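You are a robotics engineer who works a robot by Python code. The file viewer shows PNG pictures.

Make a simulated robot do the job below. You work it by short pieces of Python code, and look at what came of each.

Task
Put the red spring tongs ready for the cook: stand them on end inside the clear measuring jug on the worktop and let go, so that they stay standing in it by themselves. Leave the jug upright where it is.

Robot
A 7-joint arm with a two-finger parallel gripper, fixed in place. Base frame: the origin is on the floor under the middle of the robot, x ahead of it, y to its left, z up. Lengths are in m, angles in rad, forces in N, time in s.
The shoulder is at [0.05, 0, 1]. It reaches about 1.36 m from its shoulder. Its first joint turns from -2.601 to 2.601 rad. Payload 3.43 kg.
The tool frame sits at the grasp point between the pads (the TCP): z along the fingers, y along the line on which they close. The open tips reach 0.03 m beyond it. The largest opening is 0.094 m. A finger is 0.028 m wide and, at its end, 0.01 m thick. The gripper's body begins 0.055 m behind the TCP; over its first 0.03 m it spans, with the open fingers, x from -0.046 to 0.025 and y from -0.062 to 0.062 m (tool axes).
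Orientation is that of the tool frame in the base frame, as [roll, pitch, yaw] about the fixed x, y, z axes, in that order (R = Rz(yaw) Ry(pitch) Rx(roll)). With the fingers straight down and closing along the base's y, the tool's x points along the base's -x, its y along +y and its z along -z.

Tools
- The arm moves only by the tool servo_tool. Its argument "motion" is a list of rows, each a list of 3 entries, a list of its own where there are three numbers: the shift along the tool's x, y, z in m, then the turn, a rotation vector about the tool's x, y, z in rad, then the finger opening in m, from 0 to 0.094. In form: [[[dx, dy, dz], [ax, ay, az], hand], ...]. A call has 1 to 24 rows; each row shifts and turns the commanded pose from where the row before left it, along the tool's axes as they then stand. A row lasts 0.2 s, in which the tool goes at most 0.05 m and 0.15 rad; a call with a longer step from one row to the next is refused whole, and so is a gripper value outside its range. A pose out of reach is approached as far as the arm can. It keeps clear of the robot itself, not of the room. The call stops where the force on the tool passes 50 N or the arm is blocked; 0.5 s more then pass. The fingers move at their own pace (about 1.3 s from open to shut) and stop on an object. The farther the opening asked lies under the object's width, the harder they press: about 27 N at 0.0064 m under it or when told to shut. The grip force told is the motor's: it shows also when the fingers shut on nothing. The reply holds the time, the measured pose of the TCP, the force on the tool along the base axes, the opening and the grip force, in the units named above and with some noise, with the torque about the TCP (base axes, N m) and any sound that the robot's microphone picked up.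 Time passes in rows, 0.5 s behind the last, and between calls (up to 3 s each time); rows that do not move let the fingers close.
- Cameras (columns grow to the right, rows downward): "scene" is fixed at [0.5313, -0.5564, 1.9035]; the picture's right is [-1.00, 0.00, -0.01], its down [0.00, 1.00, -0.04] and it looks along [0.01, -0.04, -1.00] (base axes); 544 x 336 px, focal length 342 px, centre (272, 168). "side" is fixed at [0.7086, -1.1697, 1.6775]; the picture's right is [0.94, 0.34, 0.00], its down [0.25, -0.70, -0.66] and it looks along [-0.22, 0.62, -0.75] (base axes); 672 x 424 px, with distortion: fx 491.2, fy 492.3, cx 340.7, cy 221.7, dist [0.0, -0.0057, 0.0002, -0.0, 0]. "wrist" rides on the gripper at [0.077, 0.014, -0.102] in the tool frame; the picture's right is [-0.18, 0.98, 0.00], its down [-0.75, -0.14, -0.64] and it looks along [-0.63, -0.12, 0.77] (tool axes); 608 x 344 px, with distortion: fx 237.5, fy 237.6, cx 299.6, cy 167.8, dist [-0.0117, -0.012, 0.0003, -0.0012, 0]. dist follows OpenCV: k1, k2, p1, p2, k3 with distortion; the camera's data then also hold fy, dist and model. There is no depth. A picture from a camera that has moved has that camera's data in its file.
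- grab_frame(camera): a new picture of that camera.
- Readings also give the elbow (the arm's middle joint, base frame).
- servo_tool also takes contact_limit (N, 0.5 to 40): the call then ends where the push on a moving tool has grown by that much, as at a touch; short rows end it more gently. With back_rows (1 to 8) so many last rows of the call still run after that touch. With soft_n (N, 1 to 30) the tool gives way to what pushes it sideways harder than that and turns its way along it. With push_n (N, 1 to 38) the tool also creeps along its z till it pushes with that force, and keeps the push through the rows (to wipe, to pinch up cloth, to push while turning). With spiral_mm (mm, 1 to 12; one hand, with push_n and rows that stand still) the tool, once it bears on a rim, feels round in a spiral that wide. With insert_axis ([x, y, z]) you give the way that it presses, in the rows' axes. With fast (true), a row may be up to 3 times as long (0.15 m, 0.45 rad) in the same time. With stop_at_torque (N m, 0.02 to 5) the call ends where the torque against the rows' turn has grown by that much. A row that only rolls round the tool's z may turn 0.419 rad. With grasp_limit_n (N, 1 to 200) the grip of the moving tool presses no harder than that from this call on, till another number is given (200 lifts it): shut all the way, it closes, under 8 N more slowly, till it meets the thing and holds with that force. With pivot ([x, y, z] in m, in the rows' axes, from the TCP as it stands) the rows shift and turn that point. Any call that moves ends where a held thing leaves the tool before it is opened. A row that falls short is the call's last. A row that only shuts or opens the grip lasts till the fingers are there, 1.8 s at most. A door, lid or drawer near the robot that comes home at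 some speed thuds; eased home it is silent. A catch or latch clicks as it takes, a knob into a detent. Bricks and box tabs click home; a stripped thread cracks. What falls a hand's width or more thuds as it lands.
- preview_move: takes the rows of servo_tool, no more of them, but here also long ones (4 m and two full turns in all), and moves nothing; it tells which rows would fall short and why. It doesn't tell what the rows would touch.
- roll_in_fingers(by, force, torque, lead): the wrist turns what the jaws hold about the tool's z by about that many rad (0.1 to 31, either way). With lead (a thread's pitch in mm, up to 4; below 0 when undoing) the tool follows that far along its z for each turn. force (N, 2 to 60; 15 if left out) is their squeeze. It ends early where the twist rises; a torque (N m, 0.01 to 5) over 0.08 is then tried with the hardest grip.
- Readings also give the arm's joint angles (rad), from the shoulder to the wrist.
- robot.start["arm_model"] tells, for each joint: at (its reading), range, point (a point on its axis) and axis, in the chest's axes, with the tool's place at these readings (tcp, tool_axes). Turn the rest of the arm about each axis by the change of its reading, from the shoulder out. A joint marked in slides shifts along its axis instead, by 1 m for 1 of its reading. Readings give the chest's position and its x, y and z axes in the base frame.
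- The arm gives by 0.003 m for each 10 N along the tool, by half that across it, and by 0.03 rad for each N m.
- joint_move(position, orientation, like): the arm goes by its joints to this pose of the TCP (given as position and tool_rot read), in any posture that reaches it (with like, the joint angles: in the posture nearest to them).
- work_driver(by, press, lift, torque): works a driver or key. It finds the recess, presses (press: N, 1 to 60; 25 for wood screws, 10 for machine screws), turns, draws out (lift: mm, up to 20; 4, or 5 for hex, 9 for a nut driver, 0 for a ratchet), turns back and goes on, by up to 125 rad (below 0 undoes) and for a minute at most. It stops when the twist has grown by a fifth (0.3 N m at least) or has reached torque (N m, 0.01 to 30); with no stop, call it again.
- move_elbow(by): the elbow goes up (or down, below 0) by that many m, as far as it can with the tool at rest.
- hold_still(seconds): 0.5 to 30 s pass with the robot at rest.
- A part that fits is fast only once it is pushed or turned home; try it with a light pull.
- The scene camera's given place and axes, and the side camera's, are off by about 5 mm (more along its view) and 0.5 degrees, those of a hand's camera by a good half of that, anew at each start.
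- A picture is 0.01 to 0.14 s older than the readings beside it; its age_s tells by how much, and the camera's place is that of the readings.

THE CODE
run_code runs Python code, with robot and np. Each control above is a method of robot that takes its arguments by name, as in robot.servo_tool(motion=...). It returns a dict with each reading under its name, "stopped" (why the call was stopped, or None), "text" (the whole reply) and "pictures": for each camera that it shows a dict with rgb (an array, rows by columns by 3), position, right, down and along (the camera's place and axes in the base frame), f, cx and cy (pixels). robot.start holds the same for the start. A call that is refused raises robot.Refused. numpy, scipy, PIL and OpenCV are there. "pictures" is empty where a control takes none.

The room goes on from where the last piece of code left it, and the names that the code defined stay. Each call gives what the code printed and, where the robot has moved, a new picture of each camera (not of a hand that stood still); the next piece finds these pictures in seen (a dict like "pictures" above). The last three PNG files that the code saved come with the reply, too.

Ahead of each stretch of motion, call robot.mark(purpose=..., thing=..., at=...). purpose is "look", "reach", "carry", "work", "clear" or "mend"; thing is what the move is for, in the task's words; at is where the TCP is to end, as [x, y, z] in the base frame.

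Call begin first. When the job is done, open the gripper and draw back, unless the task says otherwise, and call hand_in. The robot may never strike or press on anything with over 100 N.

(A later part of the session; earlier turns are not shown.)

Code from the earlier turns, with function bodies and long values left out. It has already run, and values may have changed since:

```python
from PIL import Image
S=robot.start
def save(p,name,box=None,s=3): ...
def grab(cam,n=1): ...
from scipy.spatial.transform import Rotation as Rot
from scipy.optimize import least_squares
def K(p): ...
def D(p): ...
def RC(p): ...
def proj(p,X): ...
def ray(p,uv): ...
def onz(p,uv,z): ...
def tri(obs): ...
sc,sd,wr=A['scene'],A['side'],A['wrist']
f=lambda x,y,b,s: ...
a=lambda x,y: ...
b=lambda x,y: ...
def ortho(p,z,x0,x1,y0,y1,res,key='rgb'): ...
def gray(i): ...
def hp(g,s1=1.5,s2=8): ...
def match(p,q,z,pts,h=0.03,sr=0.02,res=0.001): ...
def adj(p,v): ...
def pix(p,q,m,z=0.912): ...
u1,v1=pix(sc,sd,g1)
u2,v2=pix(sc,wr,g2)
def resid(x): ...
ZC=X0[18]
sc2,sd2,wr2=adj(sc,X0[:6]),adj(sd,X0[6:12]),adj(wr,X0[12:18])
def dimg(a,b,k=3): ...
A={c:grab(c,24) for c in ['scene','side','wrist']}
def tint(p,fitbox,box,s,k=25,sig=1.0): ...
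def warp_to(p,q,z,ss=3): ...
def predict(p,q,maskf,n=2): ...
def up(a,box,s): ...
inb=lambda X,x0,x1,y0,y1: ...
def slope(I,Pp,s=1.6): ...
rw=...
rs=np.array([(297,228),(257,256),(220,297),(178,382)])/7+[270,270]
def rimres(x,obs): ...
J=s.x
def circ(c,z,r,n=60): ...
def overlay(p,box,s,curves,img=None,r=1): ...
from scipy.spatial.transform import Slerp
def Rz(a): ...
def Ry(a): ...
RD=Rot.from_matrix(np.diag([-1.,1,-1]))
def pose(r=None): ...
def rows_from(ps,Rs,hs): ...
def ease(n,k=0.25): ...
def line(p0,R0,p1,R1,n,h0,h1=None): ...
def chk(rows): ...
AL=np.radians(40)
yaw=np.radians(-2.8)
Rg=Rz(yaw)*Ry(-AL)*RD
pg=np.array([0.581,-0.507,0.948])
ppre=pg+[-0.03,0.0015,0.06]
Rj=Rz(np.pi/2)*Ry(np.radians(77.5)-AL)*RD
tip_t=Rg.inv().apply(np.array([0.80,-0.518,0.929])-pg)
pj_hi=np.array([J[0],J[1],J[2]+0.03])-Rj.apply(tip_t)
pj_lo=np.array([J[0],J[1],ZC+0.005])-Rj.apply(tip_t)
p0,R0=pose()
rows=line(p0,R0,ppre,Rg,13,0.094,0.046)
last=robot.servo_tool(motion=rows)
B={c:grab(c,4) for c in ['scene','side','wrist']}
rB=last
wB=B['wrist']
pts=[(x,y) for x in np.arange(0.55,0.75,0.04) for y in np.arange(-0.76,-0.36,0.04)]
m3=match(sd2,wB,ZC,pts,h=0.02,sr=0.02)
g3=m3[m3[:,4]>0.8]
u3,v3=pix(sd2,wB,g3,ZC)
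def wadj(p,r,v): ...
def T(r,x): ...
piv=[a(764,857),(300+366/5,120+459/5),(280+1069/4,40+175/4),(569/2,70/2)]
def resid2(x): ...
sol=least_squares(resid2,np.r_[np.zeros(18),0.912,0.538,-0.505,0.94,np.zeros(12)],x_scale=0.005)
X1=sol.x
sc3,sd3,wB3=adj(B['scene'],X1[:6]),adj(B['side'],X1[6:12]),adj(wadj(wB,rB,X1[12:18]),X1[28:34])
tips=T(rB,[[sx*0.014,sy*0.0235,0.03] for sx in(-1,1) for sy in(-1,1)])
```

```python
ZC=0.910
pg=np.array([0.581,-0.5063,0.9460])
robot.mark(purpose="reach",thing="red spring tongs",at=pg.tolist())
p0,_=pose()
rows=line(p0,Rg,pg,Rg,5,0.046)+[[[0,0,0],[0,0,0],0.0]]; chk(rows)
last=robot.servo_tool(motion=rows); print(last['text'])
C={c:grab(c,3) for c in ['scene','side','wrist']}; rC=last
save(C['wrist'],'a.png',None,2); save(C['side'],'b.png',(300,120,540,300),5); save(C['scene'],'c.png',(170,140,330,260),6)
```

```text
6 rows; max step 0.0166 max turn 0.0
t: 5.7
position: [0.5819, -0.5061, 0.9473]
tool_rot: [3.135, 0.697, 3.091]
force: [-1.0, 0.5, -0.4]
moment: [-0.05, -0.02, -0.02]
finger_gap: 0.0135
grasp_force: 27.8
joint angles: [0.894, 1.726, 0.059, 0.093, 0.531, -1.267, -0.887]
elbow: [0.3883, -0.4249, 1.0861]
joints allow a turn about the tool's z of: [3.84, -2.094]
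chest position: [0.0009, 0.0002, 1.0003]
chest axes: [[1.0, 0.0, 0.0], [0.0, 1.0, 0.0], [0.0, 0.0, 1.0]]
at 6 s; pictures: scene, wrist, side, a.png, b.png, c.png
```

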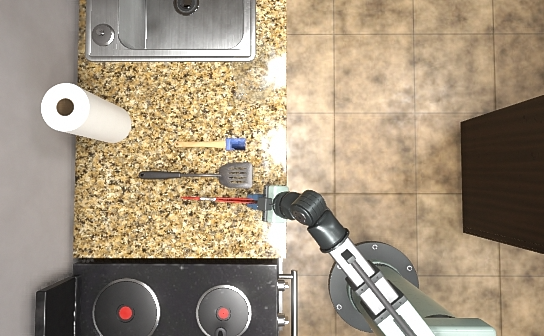

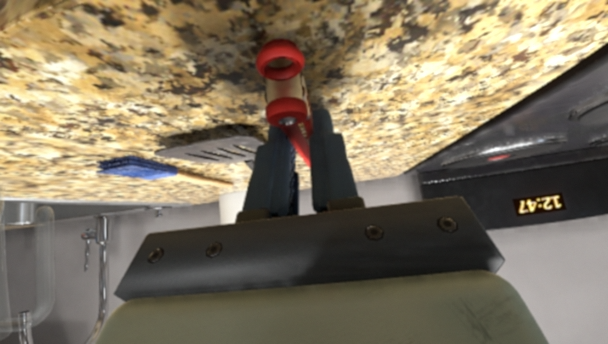

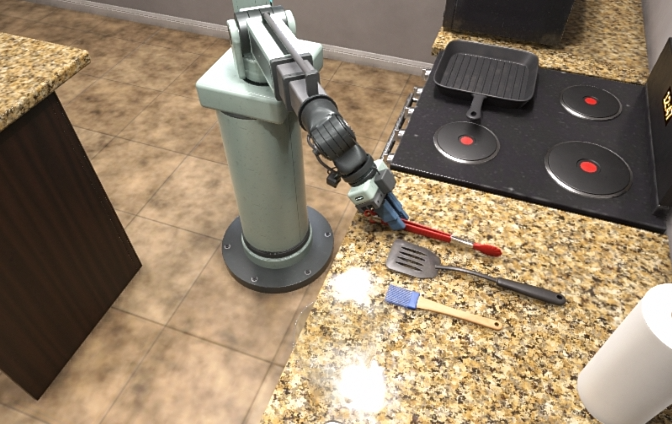

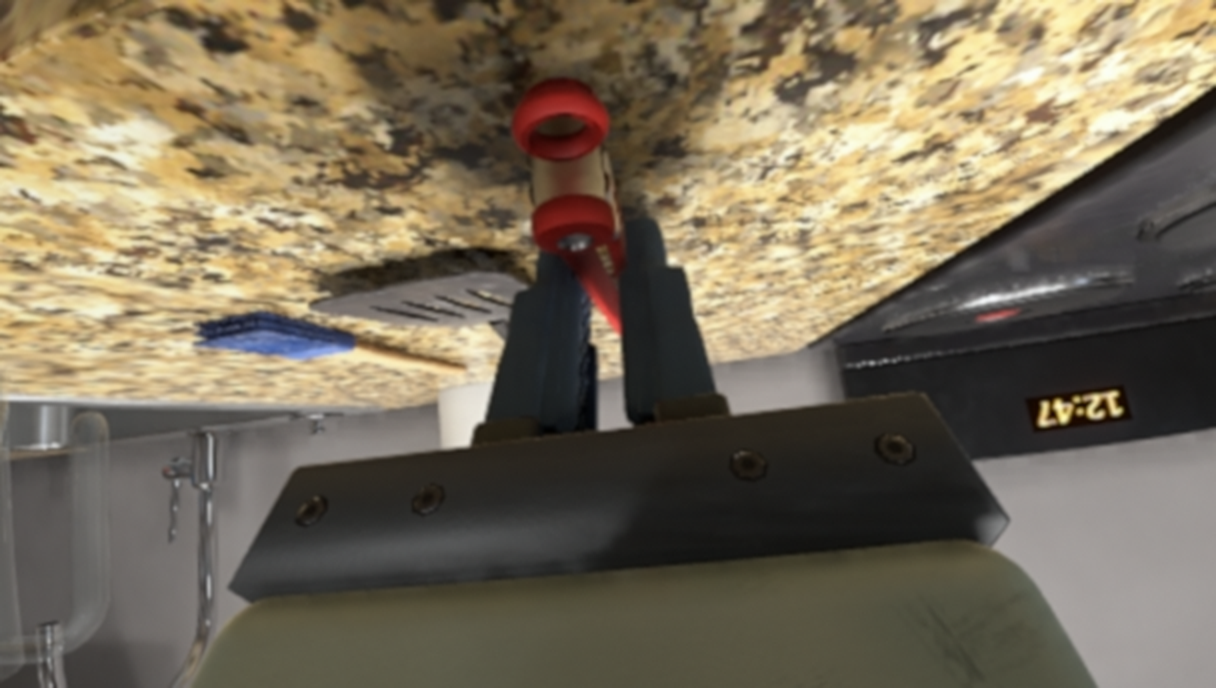

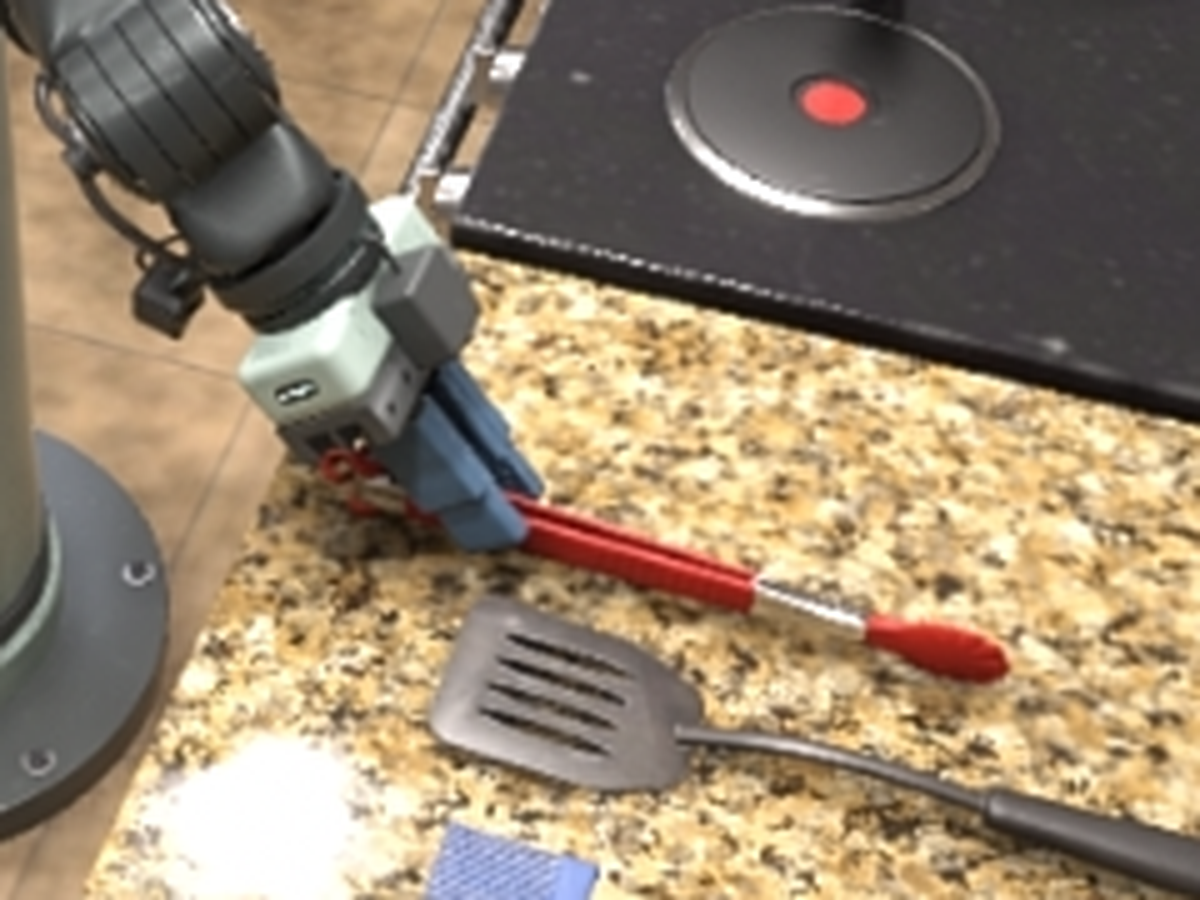

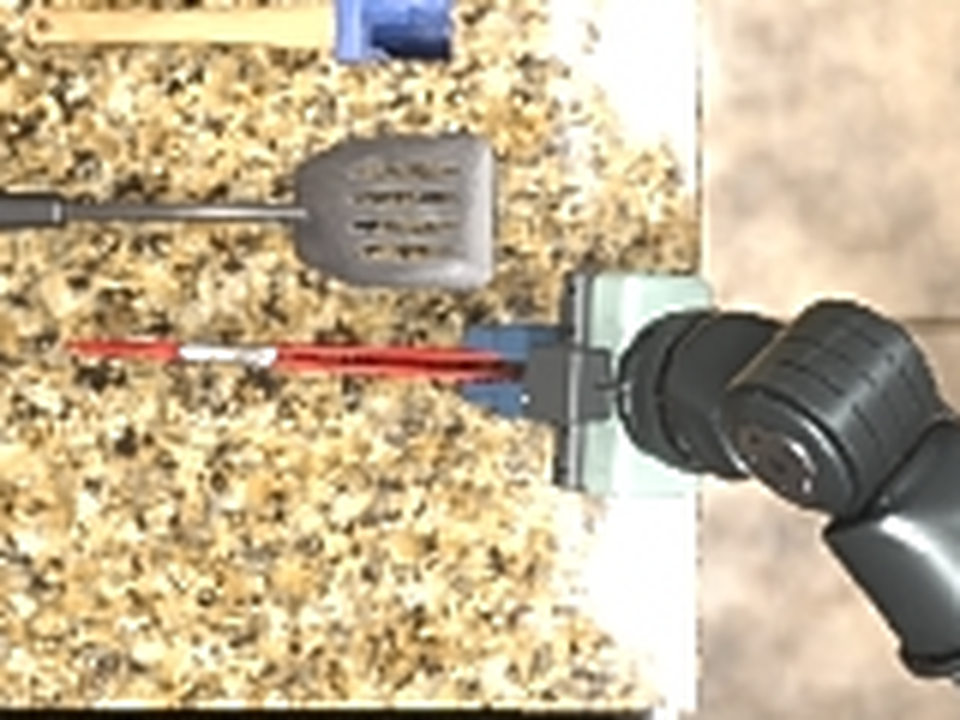

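```python
sc3,sd3=adj(C['scene'],X1[:6]),adj(C['side'],X1[6:12])
wA3=adj(wadj(A['wrist'],S,X1[12:18]),X1[22:28]); wC3=wadj(C['wrist'],rC,X1[12:18])
def sil(p,uv,c):
    d=ray(p,uv); o=p['position']; t=((c-o[:2])@d[:2])/(d[:2]@d[:2]); X=o+t*d
    return np.linalg.norm(X[:2]-c),X[2]
def rr(x):
    r=list(rimres(x,[(wA3,rw)])/0.002)+list(rimres(x,[(sd3,rs)])/0.001+1)
    for p,uv in((wB3,(133/3,788/3)),(wC3,(26/2,664/2))):
        q,z=sil(p,uv,x[:2]); r+=[(q-x[3])/0.001,(z-x[2])/0.001]
    return np.array(r)
s=least_squares(rr,J); print(s.x,s.fun); J1=s.x
for uv in[(125,485),(130,650),(122,420)]: print(sil(wB3,np.array(uv)/3,J1[:2]))
cs=[circ(J1,J1[2],J1[3]),circ(J1,ZC,0.047)]
def enh(p,k=2.2,m=110): return (p['avg']-m)*k+128
Image.fromarray(np.hstack([overlay(wB3,(0,100,120,290),5,cs,enh(wB3)),overlay(wC3,(0,154,120,344),5,cs,enh(wC3))])).save('a.png')
Image.fromarray(np.hstack([overlay(sc3,(200,30,300,130),7,cs),overlay(sd3,(280,284,420,424),5,cs)])).save('b.png')
tp=tri([(sc3,(170+62/6,140+346/6)),(sd3,(300+1010/5,120+665/5))]); rg=tri([(wC3,(560/2,119/2)),(sd3,(300+338/5,120+466/5))]); print(tp,rg)
pC,RCc=pose(rC); tip_t=RCc.inv().apply(tp[0]-pC); ring_t=RCc.inv().apply(rg[0]-pC); print(tip_t,ring_t)
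```

```text
[ 0.5831 -0.8458  1.055   0.0585] [ 1.4587 -0.8885  0.0203 -1.6855 -2.6642 -2.2126  2.5656 -0.4255 -1.4176 -2.4853 -0.2212  0.1569  0.106   0.4355  1.0975  0.8667  2.2927  2.1888]
(np.float64(0.05262771588029264), np.float64(0.9425787060127753))
(np.float64(0.057183256875360924), np.float64(1.0057653587338524))
(np.float64(0.05015684325199334), np.float64(0.9165628115464601))
(array([ 0.8023, -0.5141,  0.9281]), [array([ 0., -0.]), array([ 0., -0.])]) (array([ 0.5256, -0.4998,  0.9247]), [array([0.6, 0.4]), array([-0.1,  0.1])])
[-0.1568  0.0021  0.1563] [ 0.0579  0.0036 -0.0189]
at 6 s; pictures: a.png, b.png
```

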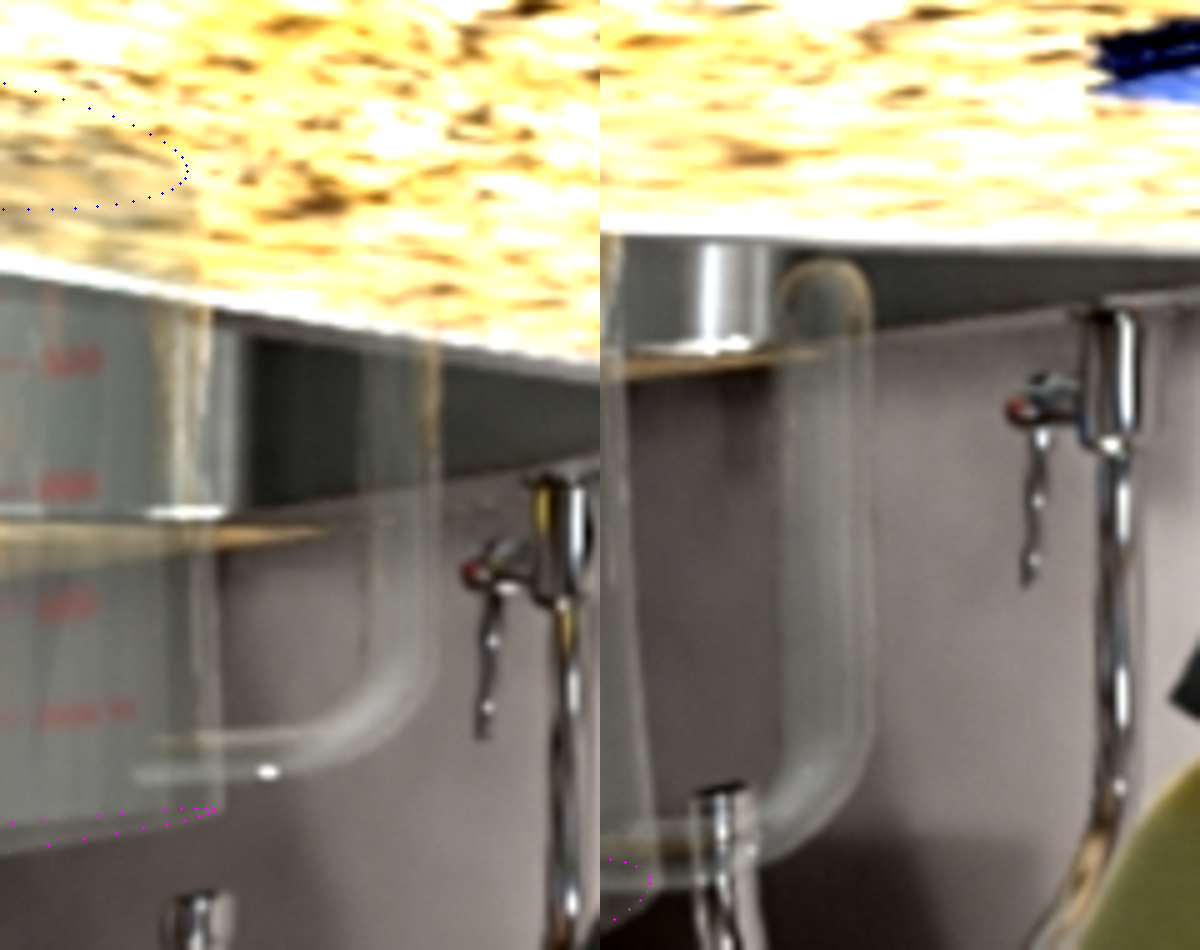

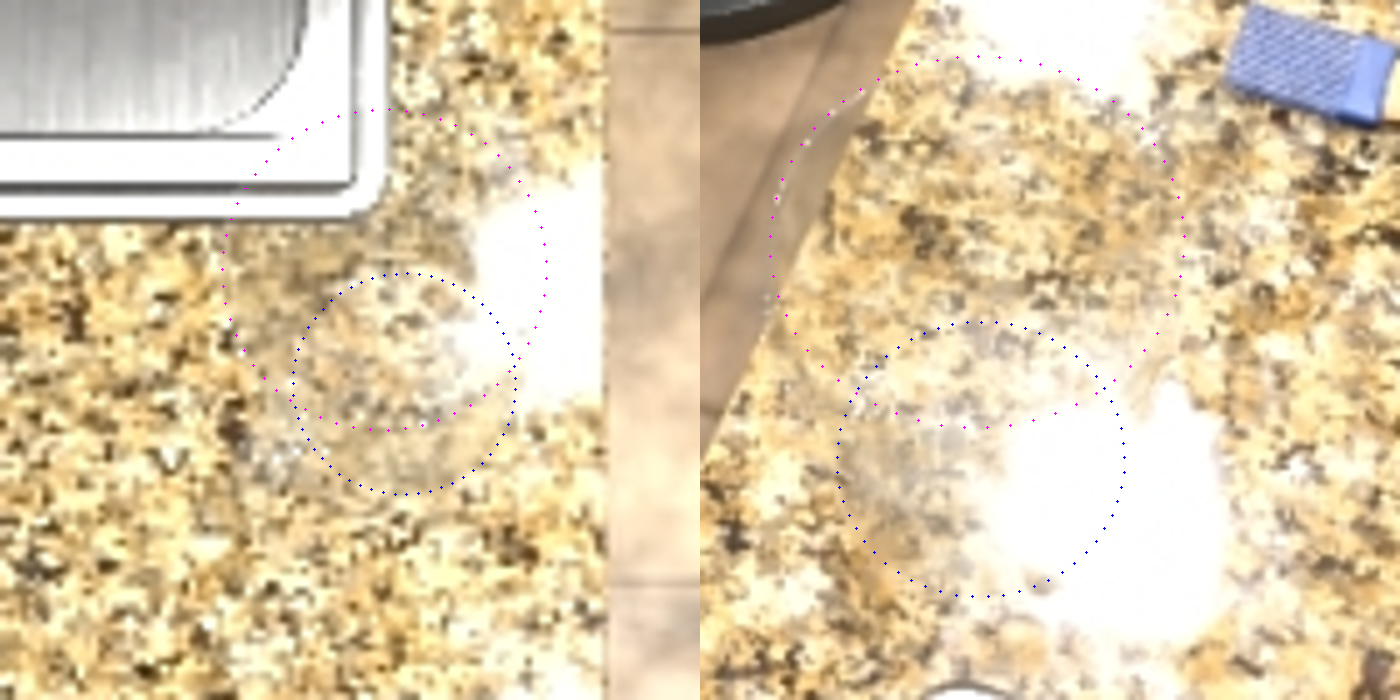

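```python
JC=np.array([0.584,-0.847]); JZ=1.053
Rj=Rz(np.pi/2)*Ry(np.radians(78)-AL)*RD
ax=Rj.apply(ring_t-tip_t); print('lean',np.degrees(np.arctan2(ax[:2],ax[2])))
pj=np.r_[JC,JZ+0.035]-Rj.apply(tip_t); print(pj)
p0,R0=pose()
n=23; s=ease(n,0.2)
tt=np.linspace(0,1,400)[:,None]; P1=p0+[0,0,0.24]; P2=pj+[0,0.25,0.025]
bz=(1-tt)**3*p0+3*(1-tt)**2*tt*P1+3*(1-tt)*tt**2*P2+tt**3*pj
L=np.r_[0,np.cumsum(np.linalg.norm(np.diff(bz,axis=0),axis=1))]
ps=np.stack([np.interp(s*L[-1],L,bz[:,k]) for k in range(3)],1)
sr=np.r_[np.zeros(3),ease(n-3,0.22)]; sl=Slerp([0,1],Rot.concatenate([R0,Rj])); Rs=[sl(t) for t in sr]
rows=rows_from(ps,Rs,0.0); chk(rows)
for p,R in zip(ps,Rs): print(p,p+R.apply(tip_t),p+R.apply([0.077,0.014,-0.102]))
print(robot.preview_move(motion=rows)['text'])
```

```text
lean [ -0.3062 -12.7688]
[ 0.5861 -0.8743  1.3077]
23 rows; max step 0.0305 max turn 0.119
[ 0.5819 -0.5061  0.9473] [ 0.8023 -0.5141  0.9281] [ 0.4582 -0.4865  0.9762]
[ 0.5819 -0.5061  0.9525] [ 0.8023 -0.5141  0.9333] [ 0.4582 -0.4865  0.9813]
[ 0.5819 -0.5064  0.9674] [ 0.8023 -0.5144  0.9482] [ 0.4582 -0.4868  0.9963]
[ 0.5819 -0.5074  0.9904] [ 0.8023 -0.5154  0.9712] [ 0.4582 -0.4878  1.0193]
[ 0.582  -0.5099  1.0187] [ 0.8023 -0.515   0.9971] [ 0.4584 -0.4917  1.0488]
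[ 0.5822 -0.5142  1.0489] [ 0.8016 -0.5111  1.0201] [ 0.4589 -0.5     1.0825]
[ 0.5823 -0.5203  1.0788] [ 0.7995 -0.5053  1.0387] [ 0.4602 -0.512   1.118 ]
[ 0.5826 -0.5284  1.1082] [ 0.7952 -0.5     1.0537] [ 0.4626 -0.5268  1.1545]
[ 0.5828 -0.5389  1.1369] [ 0.7887 -0.4976  1.0668] [ 0.4662 -0.5436  1.1909]
[ 0.5831 -0.5518  1.1645] [ 0.7802 -0.4992  1.0786] [ 0.4709 -0.5621  1.2263]
[ 0.5835 -0.5674  1.1908] [ 0.77   -0.5053  1.0889] [ 0.4764 -0.5824  1.2604]
[ 0.5838 -0.5858  1.2151] [ 0.758  -0.5161  1.0976] [ 0.4828 -0.6046  1.2924]
[ 0.5842 -0.6069  1.2371] [ 0.7446 -0.5316  1.1044] [ 0.49   -0.6285  1.322 ]
[ 0.5846 -0.6305  1.2564] [ 0.7298 -0.5516  1.1092] [ 0.4979 -0.6538  1.3485]
[ 0.5849 -0.6563  1.2728] [ 0.7139 -0.576   1.1117] [ 0.5062 -0.6803  1.3716]
[ 0.5852 -0.6838  1.2859] [ 0.697  -0.6042  1.1123] [ 0.515  -0.7075  1.391 ]
[ 0.5855 -0.7126  1.2961] [ 0.6795 -0.6358  1.1109] [ 0.524  -0.7349  1.4068]
[ 0.5857 -0.7423  1.3033] [ 0.6616 -0.6704  1.1081] [ 0.5332 -0.7621  1.419 ]
[ 0.5859 -0.7724  1.3079] [ 0.6435 -0.7076  1.1042] [ 0.5424 -0.7888  1.4278]
[ 0.586  -0.8029  1.3101] [ 0.6255 -0.7469  1.0996] [ 0.5515 -0.8148  1.4334]
[ 0.5861 -0.8312  1.3103] [ 0.6088 -0.7854  1.0949] [ 0.5598 -0.8382  1.436 ]
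[ 0.5861 -0.8542  1.3093] [ 0.5954 -0.8178  1.0912] [ 0.5665 -0.8566  1.4364]
[ 0.5861 -0.8691  1.3082] [ 0.5869 -0.8394  1.0888] [ 0.5707 -0.8682  1.4358]
[ 0.5861 -0.8743  1.3077] [ 0.584 -0.847  1.088] [ 0.5721 -0.8722  1.4355]
every row is in reach
at 6 s; pictures: scene, wrist, side
```

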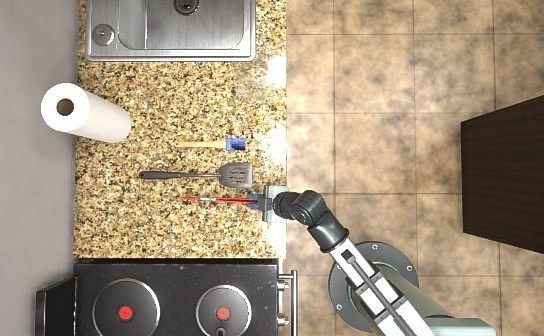

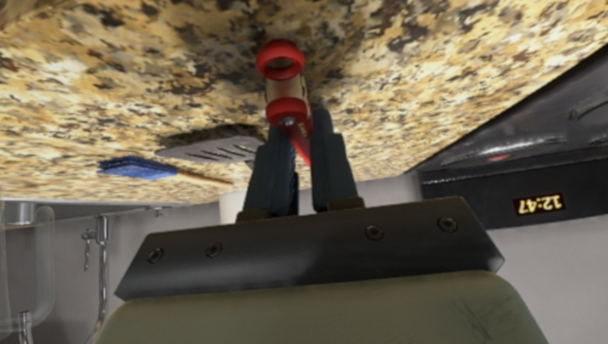

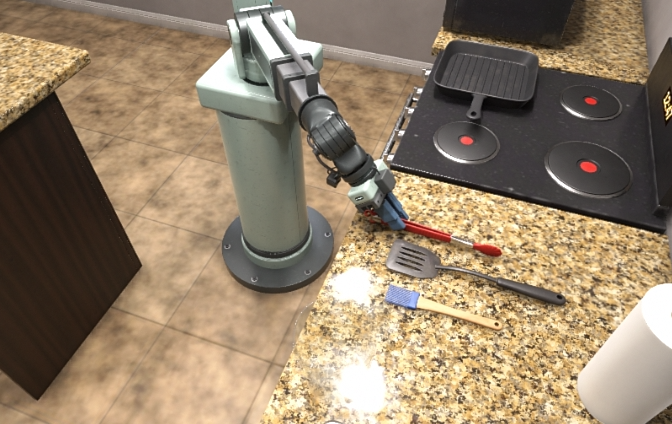

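```python
pfin=np.r_[JC,ZC+0.006]-Rj.apply(tip_t)
robot.mark(purpose="carry",thing="red spring tongs",at=pfin.tolist())
last=robot.servo_tool(motion=rows); print(last['text'])
def look(n=4):
    E={c:grab(c,n) for c in ['scene','side','wrist']}
    return adj(E['scene'],X1[:6]),adj(E['side'],X1[6:12]),wadj(E['wrist'],last,X1[12:18])
scD,sdD,wD=look(8); rD=last
cs=[circ(JC,JZ,0.06),circ(JC,ZC,0.05),T(last,[tip_t,ring_t])]
Image.fromarray(overlay(wD,(190,20,420,240),5,cs,r=2)).save('a.png')
Image.fromarray(overlay(sdD,(200,170,440,424),4,cs,r=2)).save('b.png')
Image.fromarray(overlay(scD,(170,0,330,140),6,cs,r=2)).save('c.png')
```

```text
t: 10.7
position: [0.5843, -0.8728, 1.3087]
tool_rot: [-3.139, -0.663, -1.577]
force: [0.1, -0.6, -1.7]
moment: [0.04, 0.04, 0.02]
finger_gap: 0.0134
grasp_force: 27.2
joint angles: [0.951, 2.039, 0.253, 0.279, -0.367, -1.478, -2.592]
elbow: [0.5338, -0.6783, 1.4211]
joints allow a turn about the tool's z of: [5.585, -0.349]
chest position: [0.0009, 0.0001, 1.0003]
chest axes: [[1.0, 0.0, 0.0], [0.0, 1.0, 0.0001], [0.0, -0.0001, 1.0]]
at 11 s; pictures: scene, wrist, side, a.png, b.png, c.png
```

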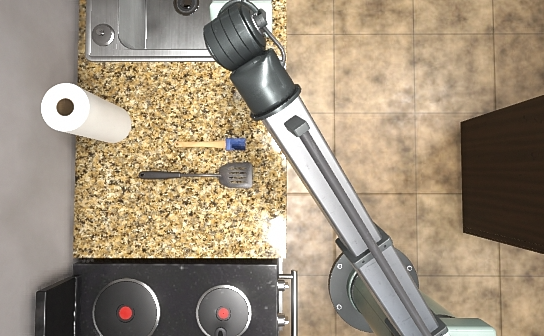

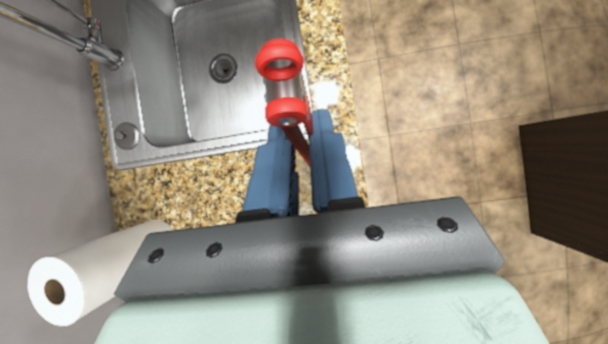

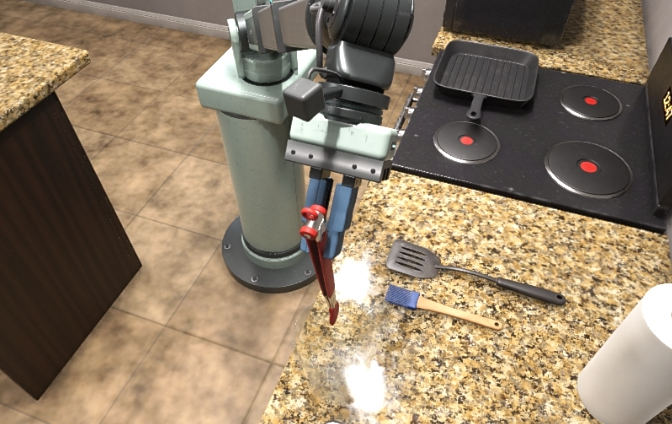

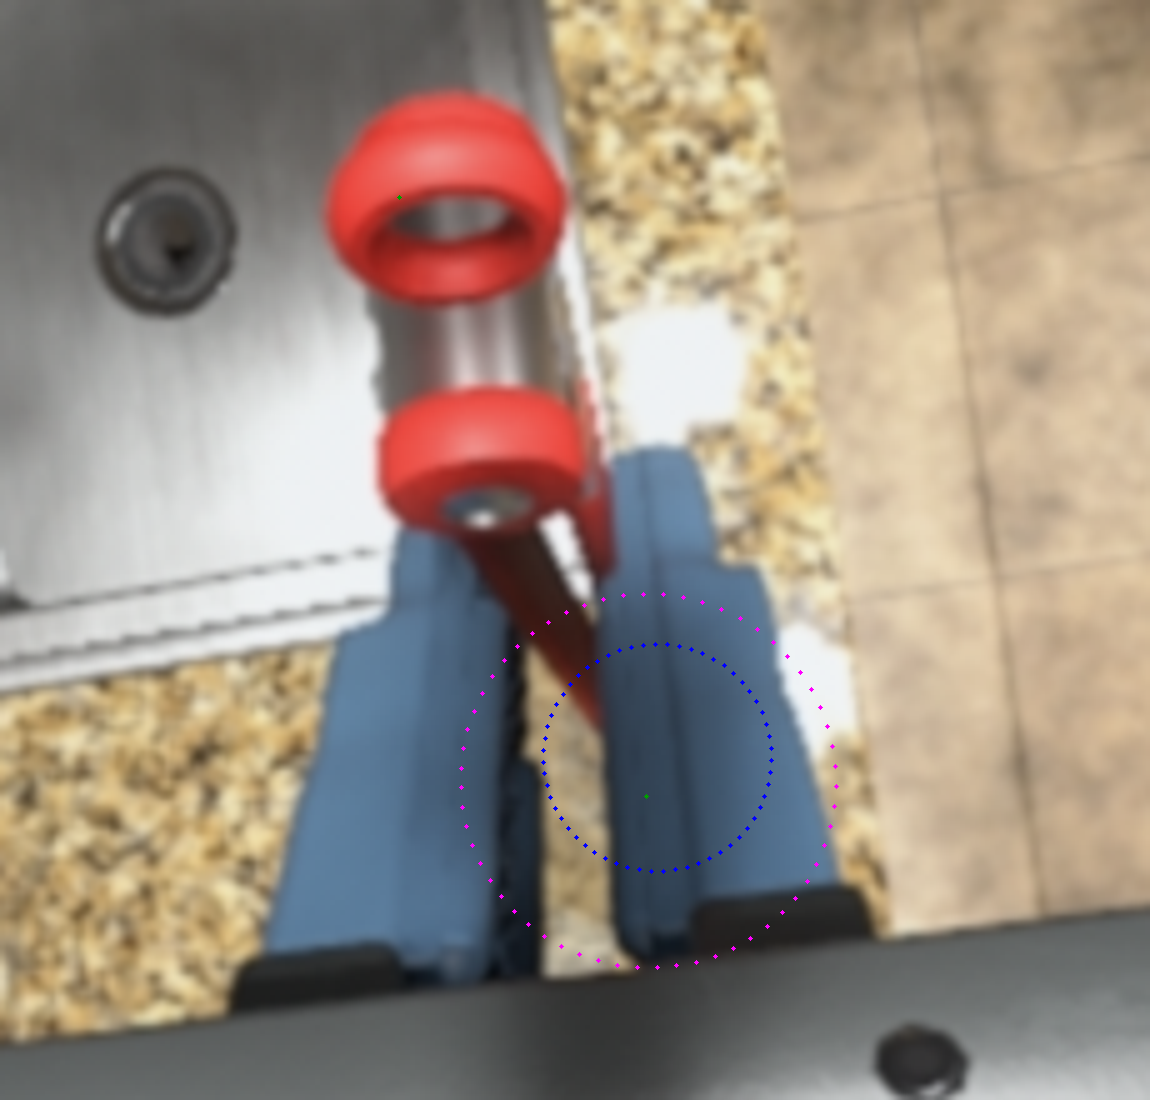

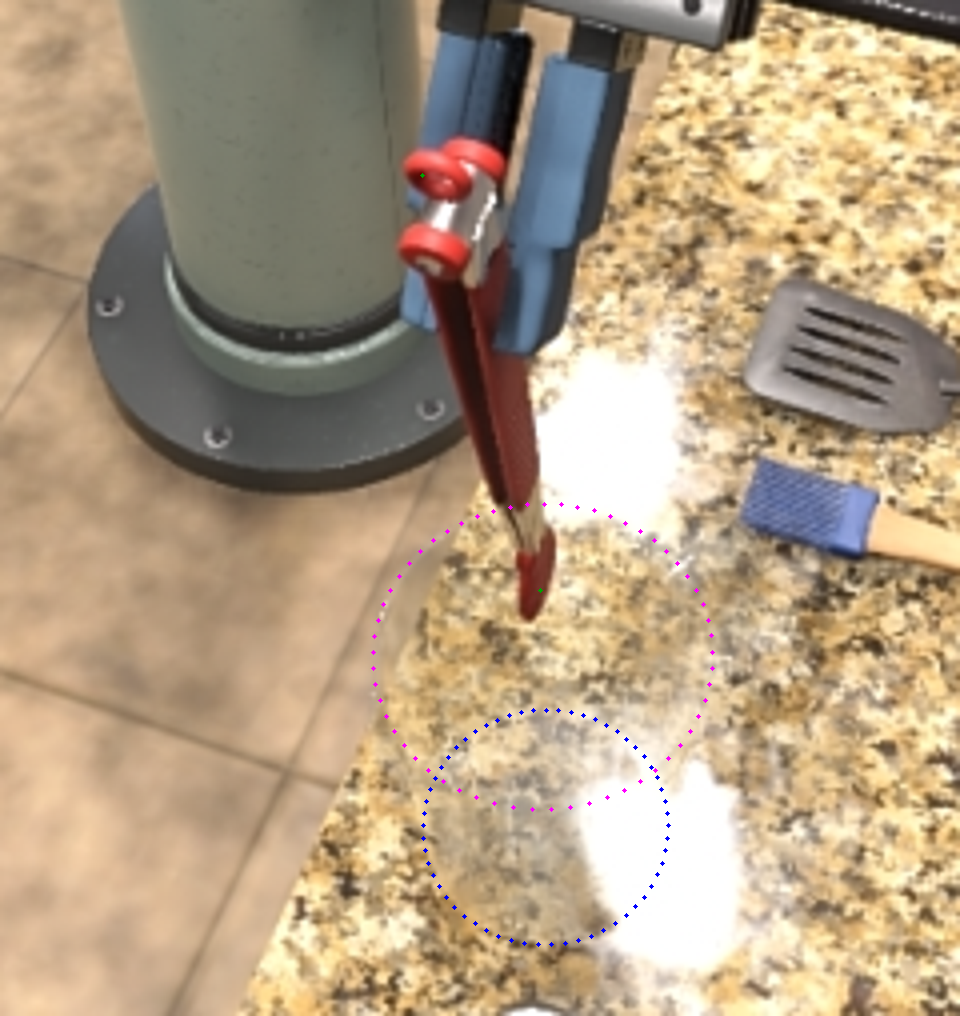

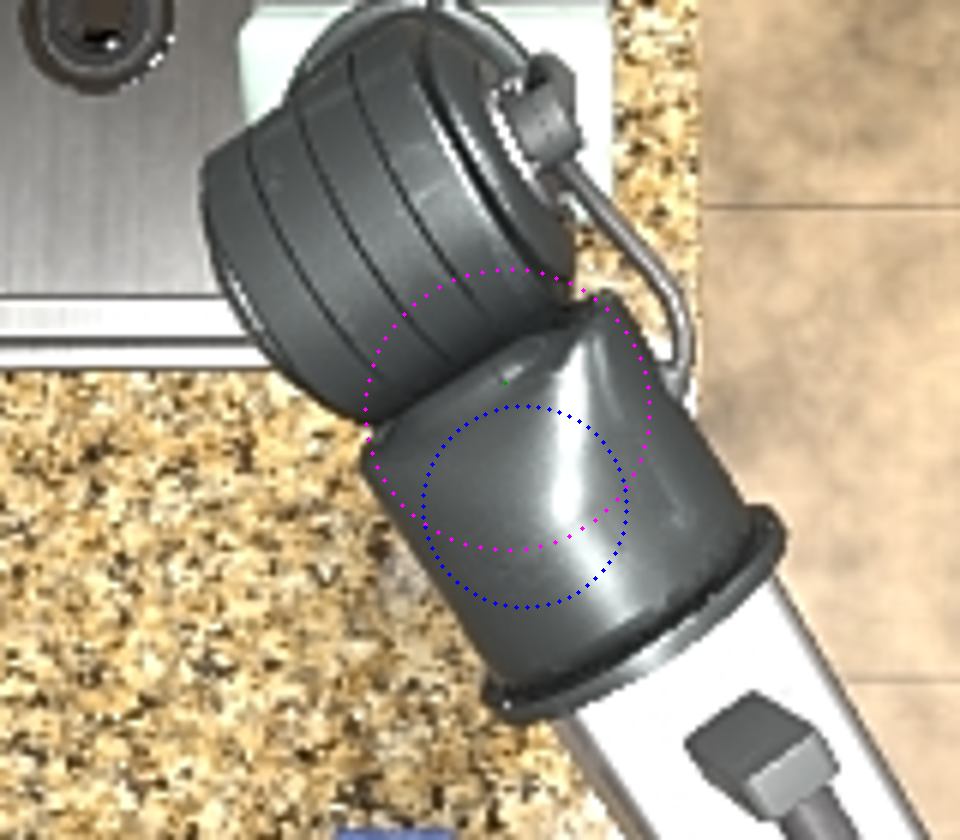

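```python
robot.mark(purpose="carry",thing="red spring tongs",at=pfin.tolist())
p0,R0=pose()
p1=np.array([0.587,-0.8735,p0[2]-0.155])
rows=line(p0,R0,p1,R0,8,0.0); chk(rows)
last=robot.servo_tool(motion=rows); print(last['text'])
if last['stopped'] is None and np.linalg.norm(last['force'])<4:
    p0,R0=pose(); d=R0.inv().apply([0,0,-0.0025]).tolist()
    last=robot.servo_tool(motion=[[d,[0,0,0],0.0]]*10,contact_limit=2.5); print(last['text'])
scE,sdE,wE=look(8); rE=last
print('tip',T(last,tip_t))
cs=[circ(JC,JZ,0.06),circ(JC,ZC,0.05),T(last,[tip_t,ring_t])]
Image.fromarray(overlay(wE,(190,20,420,240),5,cs,r=2)).save('a.png')
Image.fromarray(overlay(sdE,(240,220,440,424),5,cs,r=2)).save('b.png')
```

```text
8 rows; max step 0.0234 max turn 0.0
t: 12.7
position: [0.5865, -0.8749, 1.1543]
tool_rot: [-3.138, -0.666, -1.578]
force: [0.8, -0.6, -2.0]
moment: [0.01, 0.02, 0.05]
finger_gap: 0.0134
grasp_force: 26.7
joint angles: [0.951, 1.897, 0.223, 0.251, -0.375, -1.346, -2.538]
elbow: [0.5291, -0.6748, 1.2822]
joints allow a turn about the tool's z of: [5.411, -0.349]
chest position: [0.0009, 0.0002, 1.0003]
chest axes: [[1.0, 0.0, 0.0], [0.0, 1.0, 0.0], [0.0, 0.0, 1.0]]
t: 14.7
position: [0.5849, -0.8748, 1.1395]
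tool_rot: [-3.136, -0.664, -1.576]
force: [-0.4, -0.5, -1.4]
moment: [-0.01, -0.03, -0.01]
finger_gap: 0.0134
grasp_force: 27.0
joint angles: [0.951, 1.881, 0.222, 0.248, -0.375, -1.332, -2.532]
elbow: [0.5323, -0.6764, 1.2671]
joints allow a turn about the tool's z of: [5.411, -0.349]
chest position: [0.0009, 0.0002, 1.0003]
chest axes: [[1.0, 0.0, 0.0], [0.0, 1.0, 0.0], [0.0, 0.0, 1.0]]
stopped in row 8: the force on the tool changed by as much as was asked; the commanded pose now lies on the row's line, as far along as the tool got
tip [ 0.5838 -0.8477  0.9198]
at 15 s; pictures: scene, wrist, side, a.png, b.png
```

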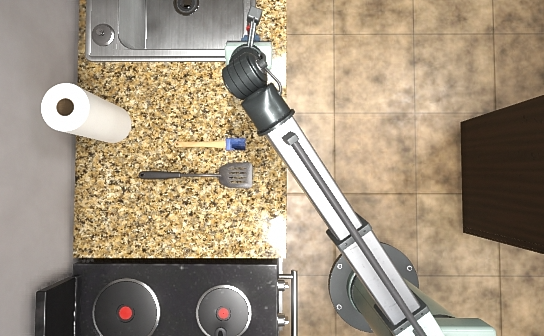

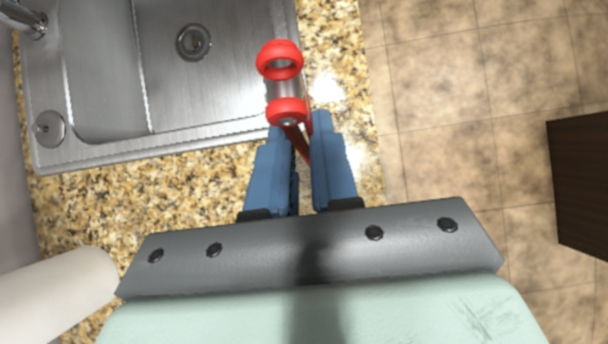

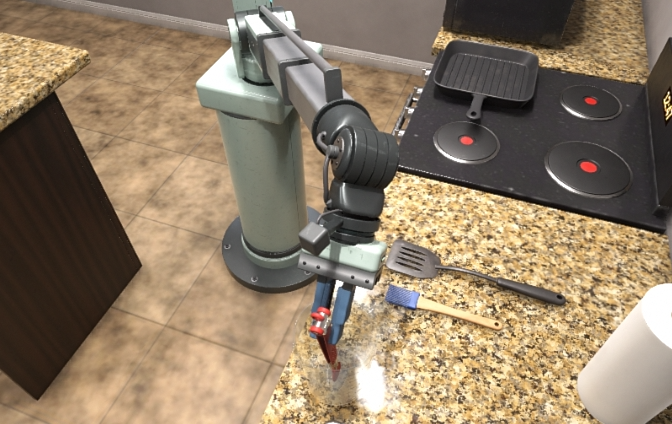

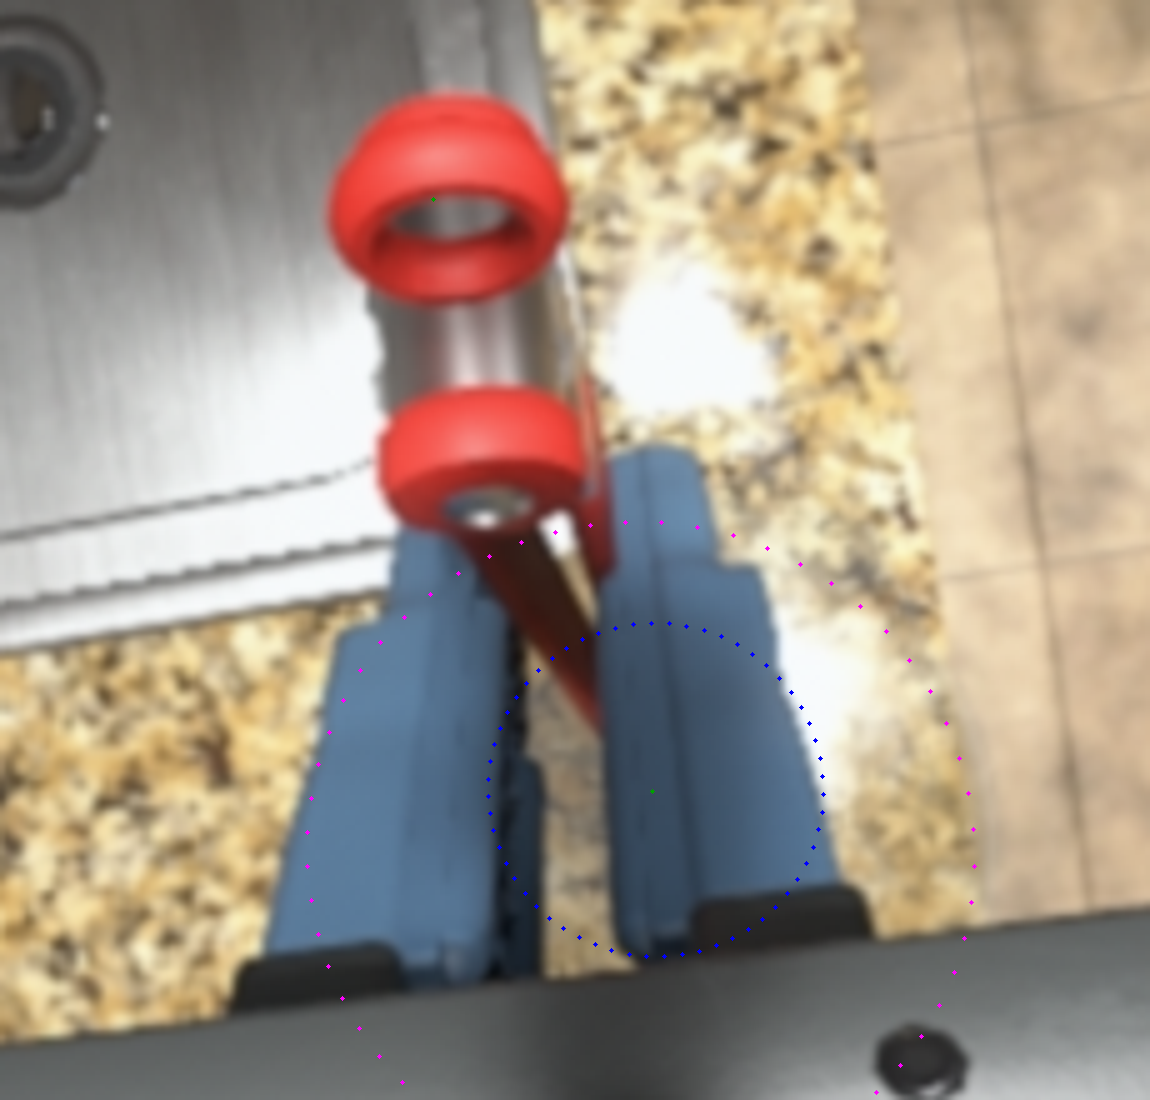

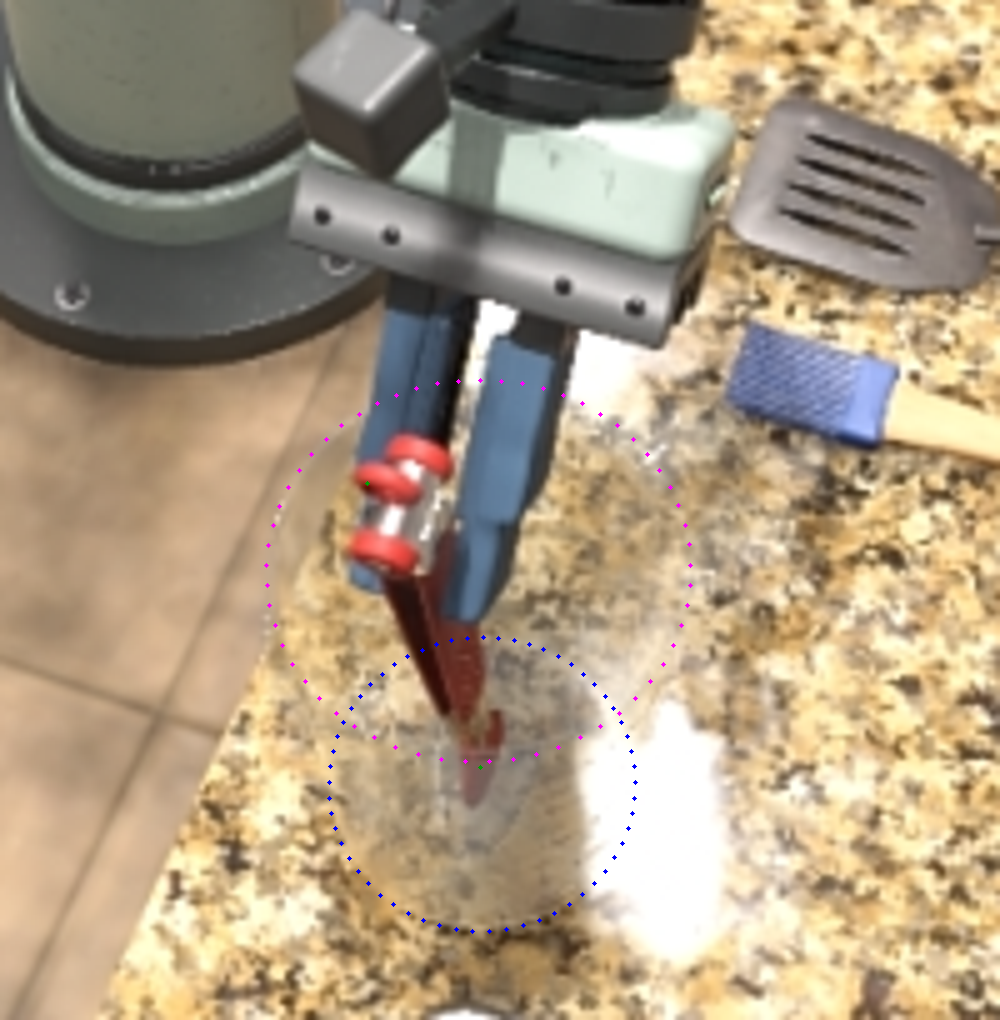

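```python
p0,R0=pose()
pback=p0+R0.apply([0,0,-0.14])
robot.mark(purpose="clear",thing="red spring tongs",at=pback.tolist())
last=robot.servo_tool(motion=[[[0,0,0],[0,0,0],h] for h in (0.0166,0.020,0.0235,0.027,0.031,0.037,0.055)]); print(last['text'])
scF,sdF,wF=look(6); rF=last
cs=[circ(JC,JZ,0.06),circ(JC,ZC,0.05)]
Image.fromarray(overlay(wF,(170,0,440,240),4,cs,r=2)).save('a.png')
Image.fromarray(overlay(sdF,(240,220,440,424),5,cs,r=2)).save('b.png')
```

```text
t: 16.7
position: [0.5848, -0.8748, 1.1398]
tool_rot: [-3.135, -0.662, -1.577]
force: [-0.1, -0.2, 0.0]
mean force: [0.07, 0.0, 0.06]
moment: [0.0, -0.03, -0.01]
finger_gap: 0.0553
grasp_force: 0.0
joint angles: [0.951, 1.881, 0.222, 0.248, -0.375, -1.332, -2.532]
elbow: [0.5323, -0.6764, 1.2671]
joints allow a turn about the tool's z of: [5.411, -0.349]
chest position: [0.0009, 0.0002, 1.0003]
chest axes: [[1.0, 0.0, 0.0], [0.0, 1.0, 0.0], [0.0, 0.0, 1.0]]
at 17 s; pictures: scene, wrist, side, a.png, b.png
```

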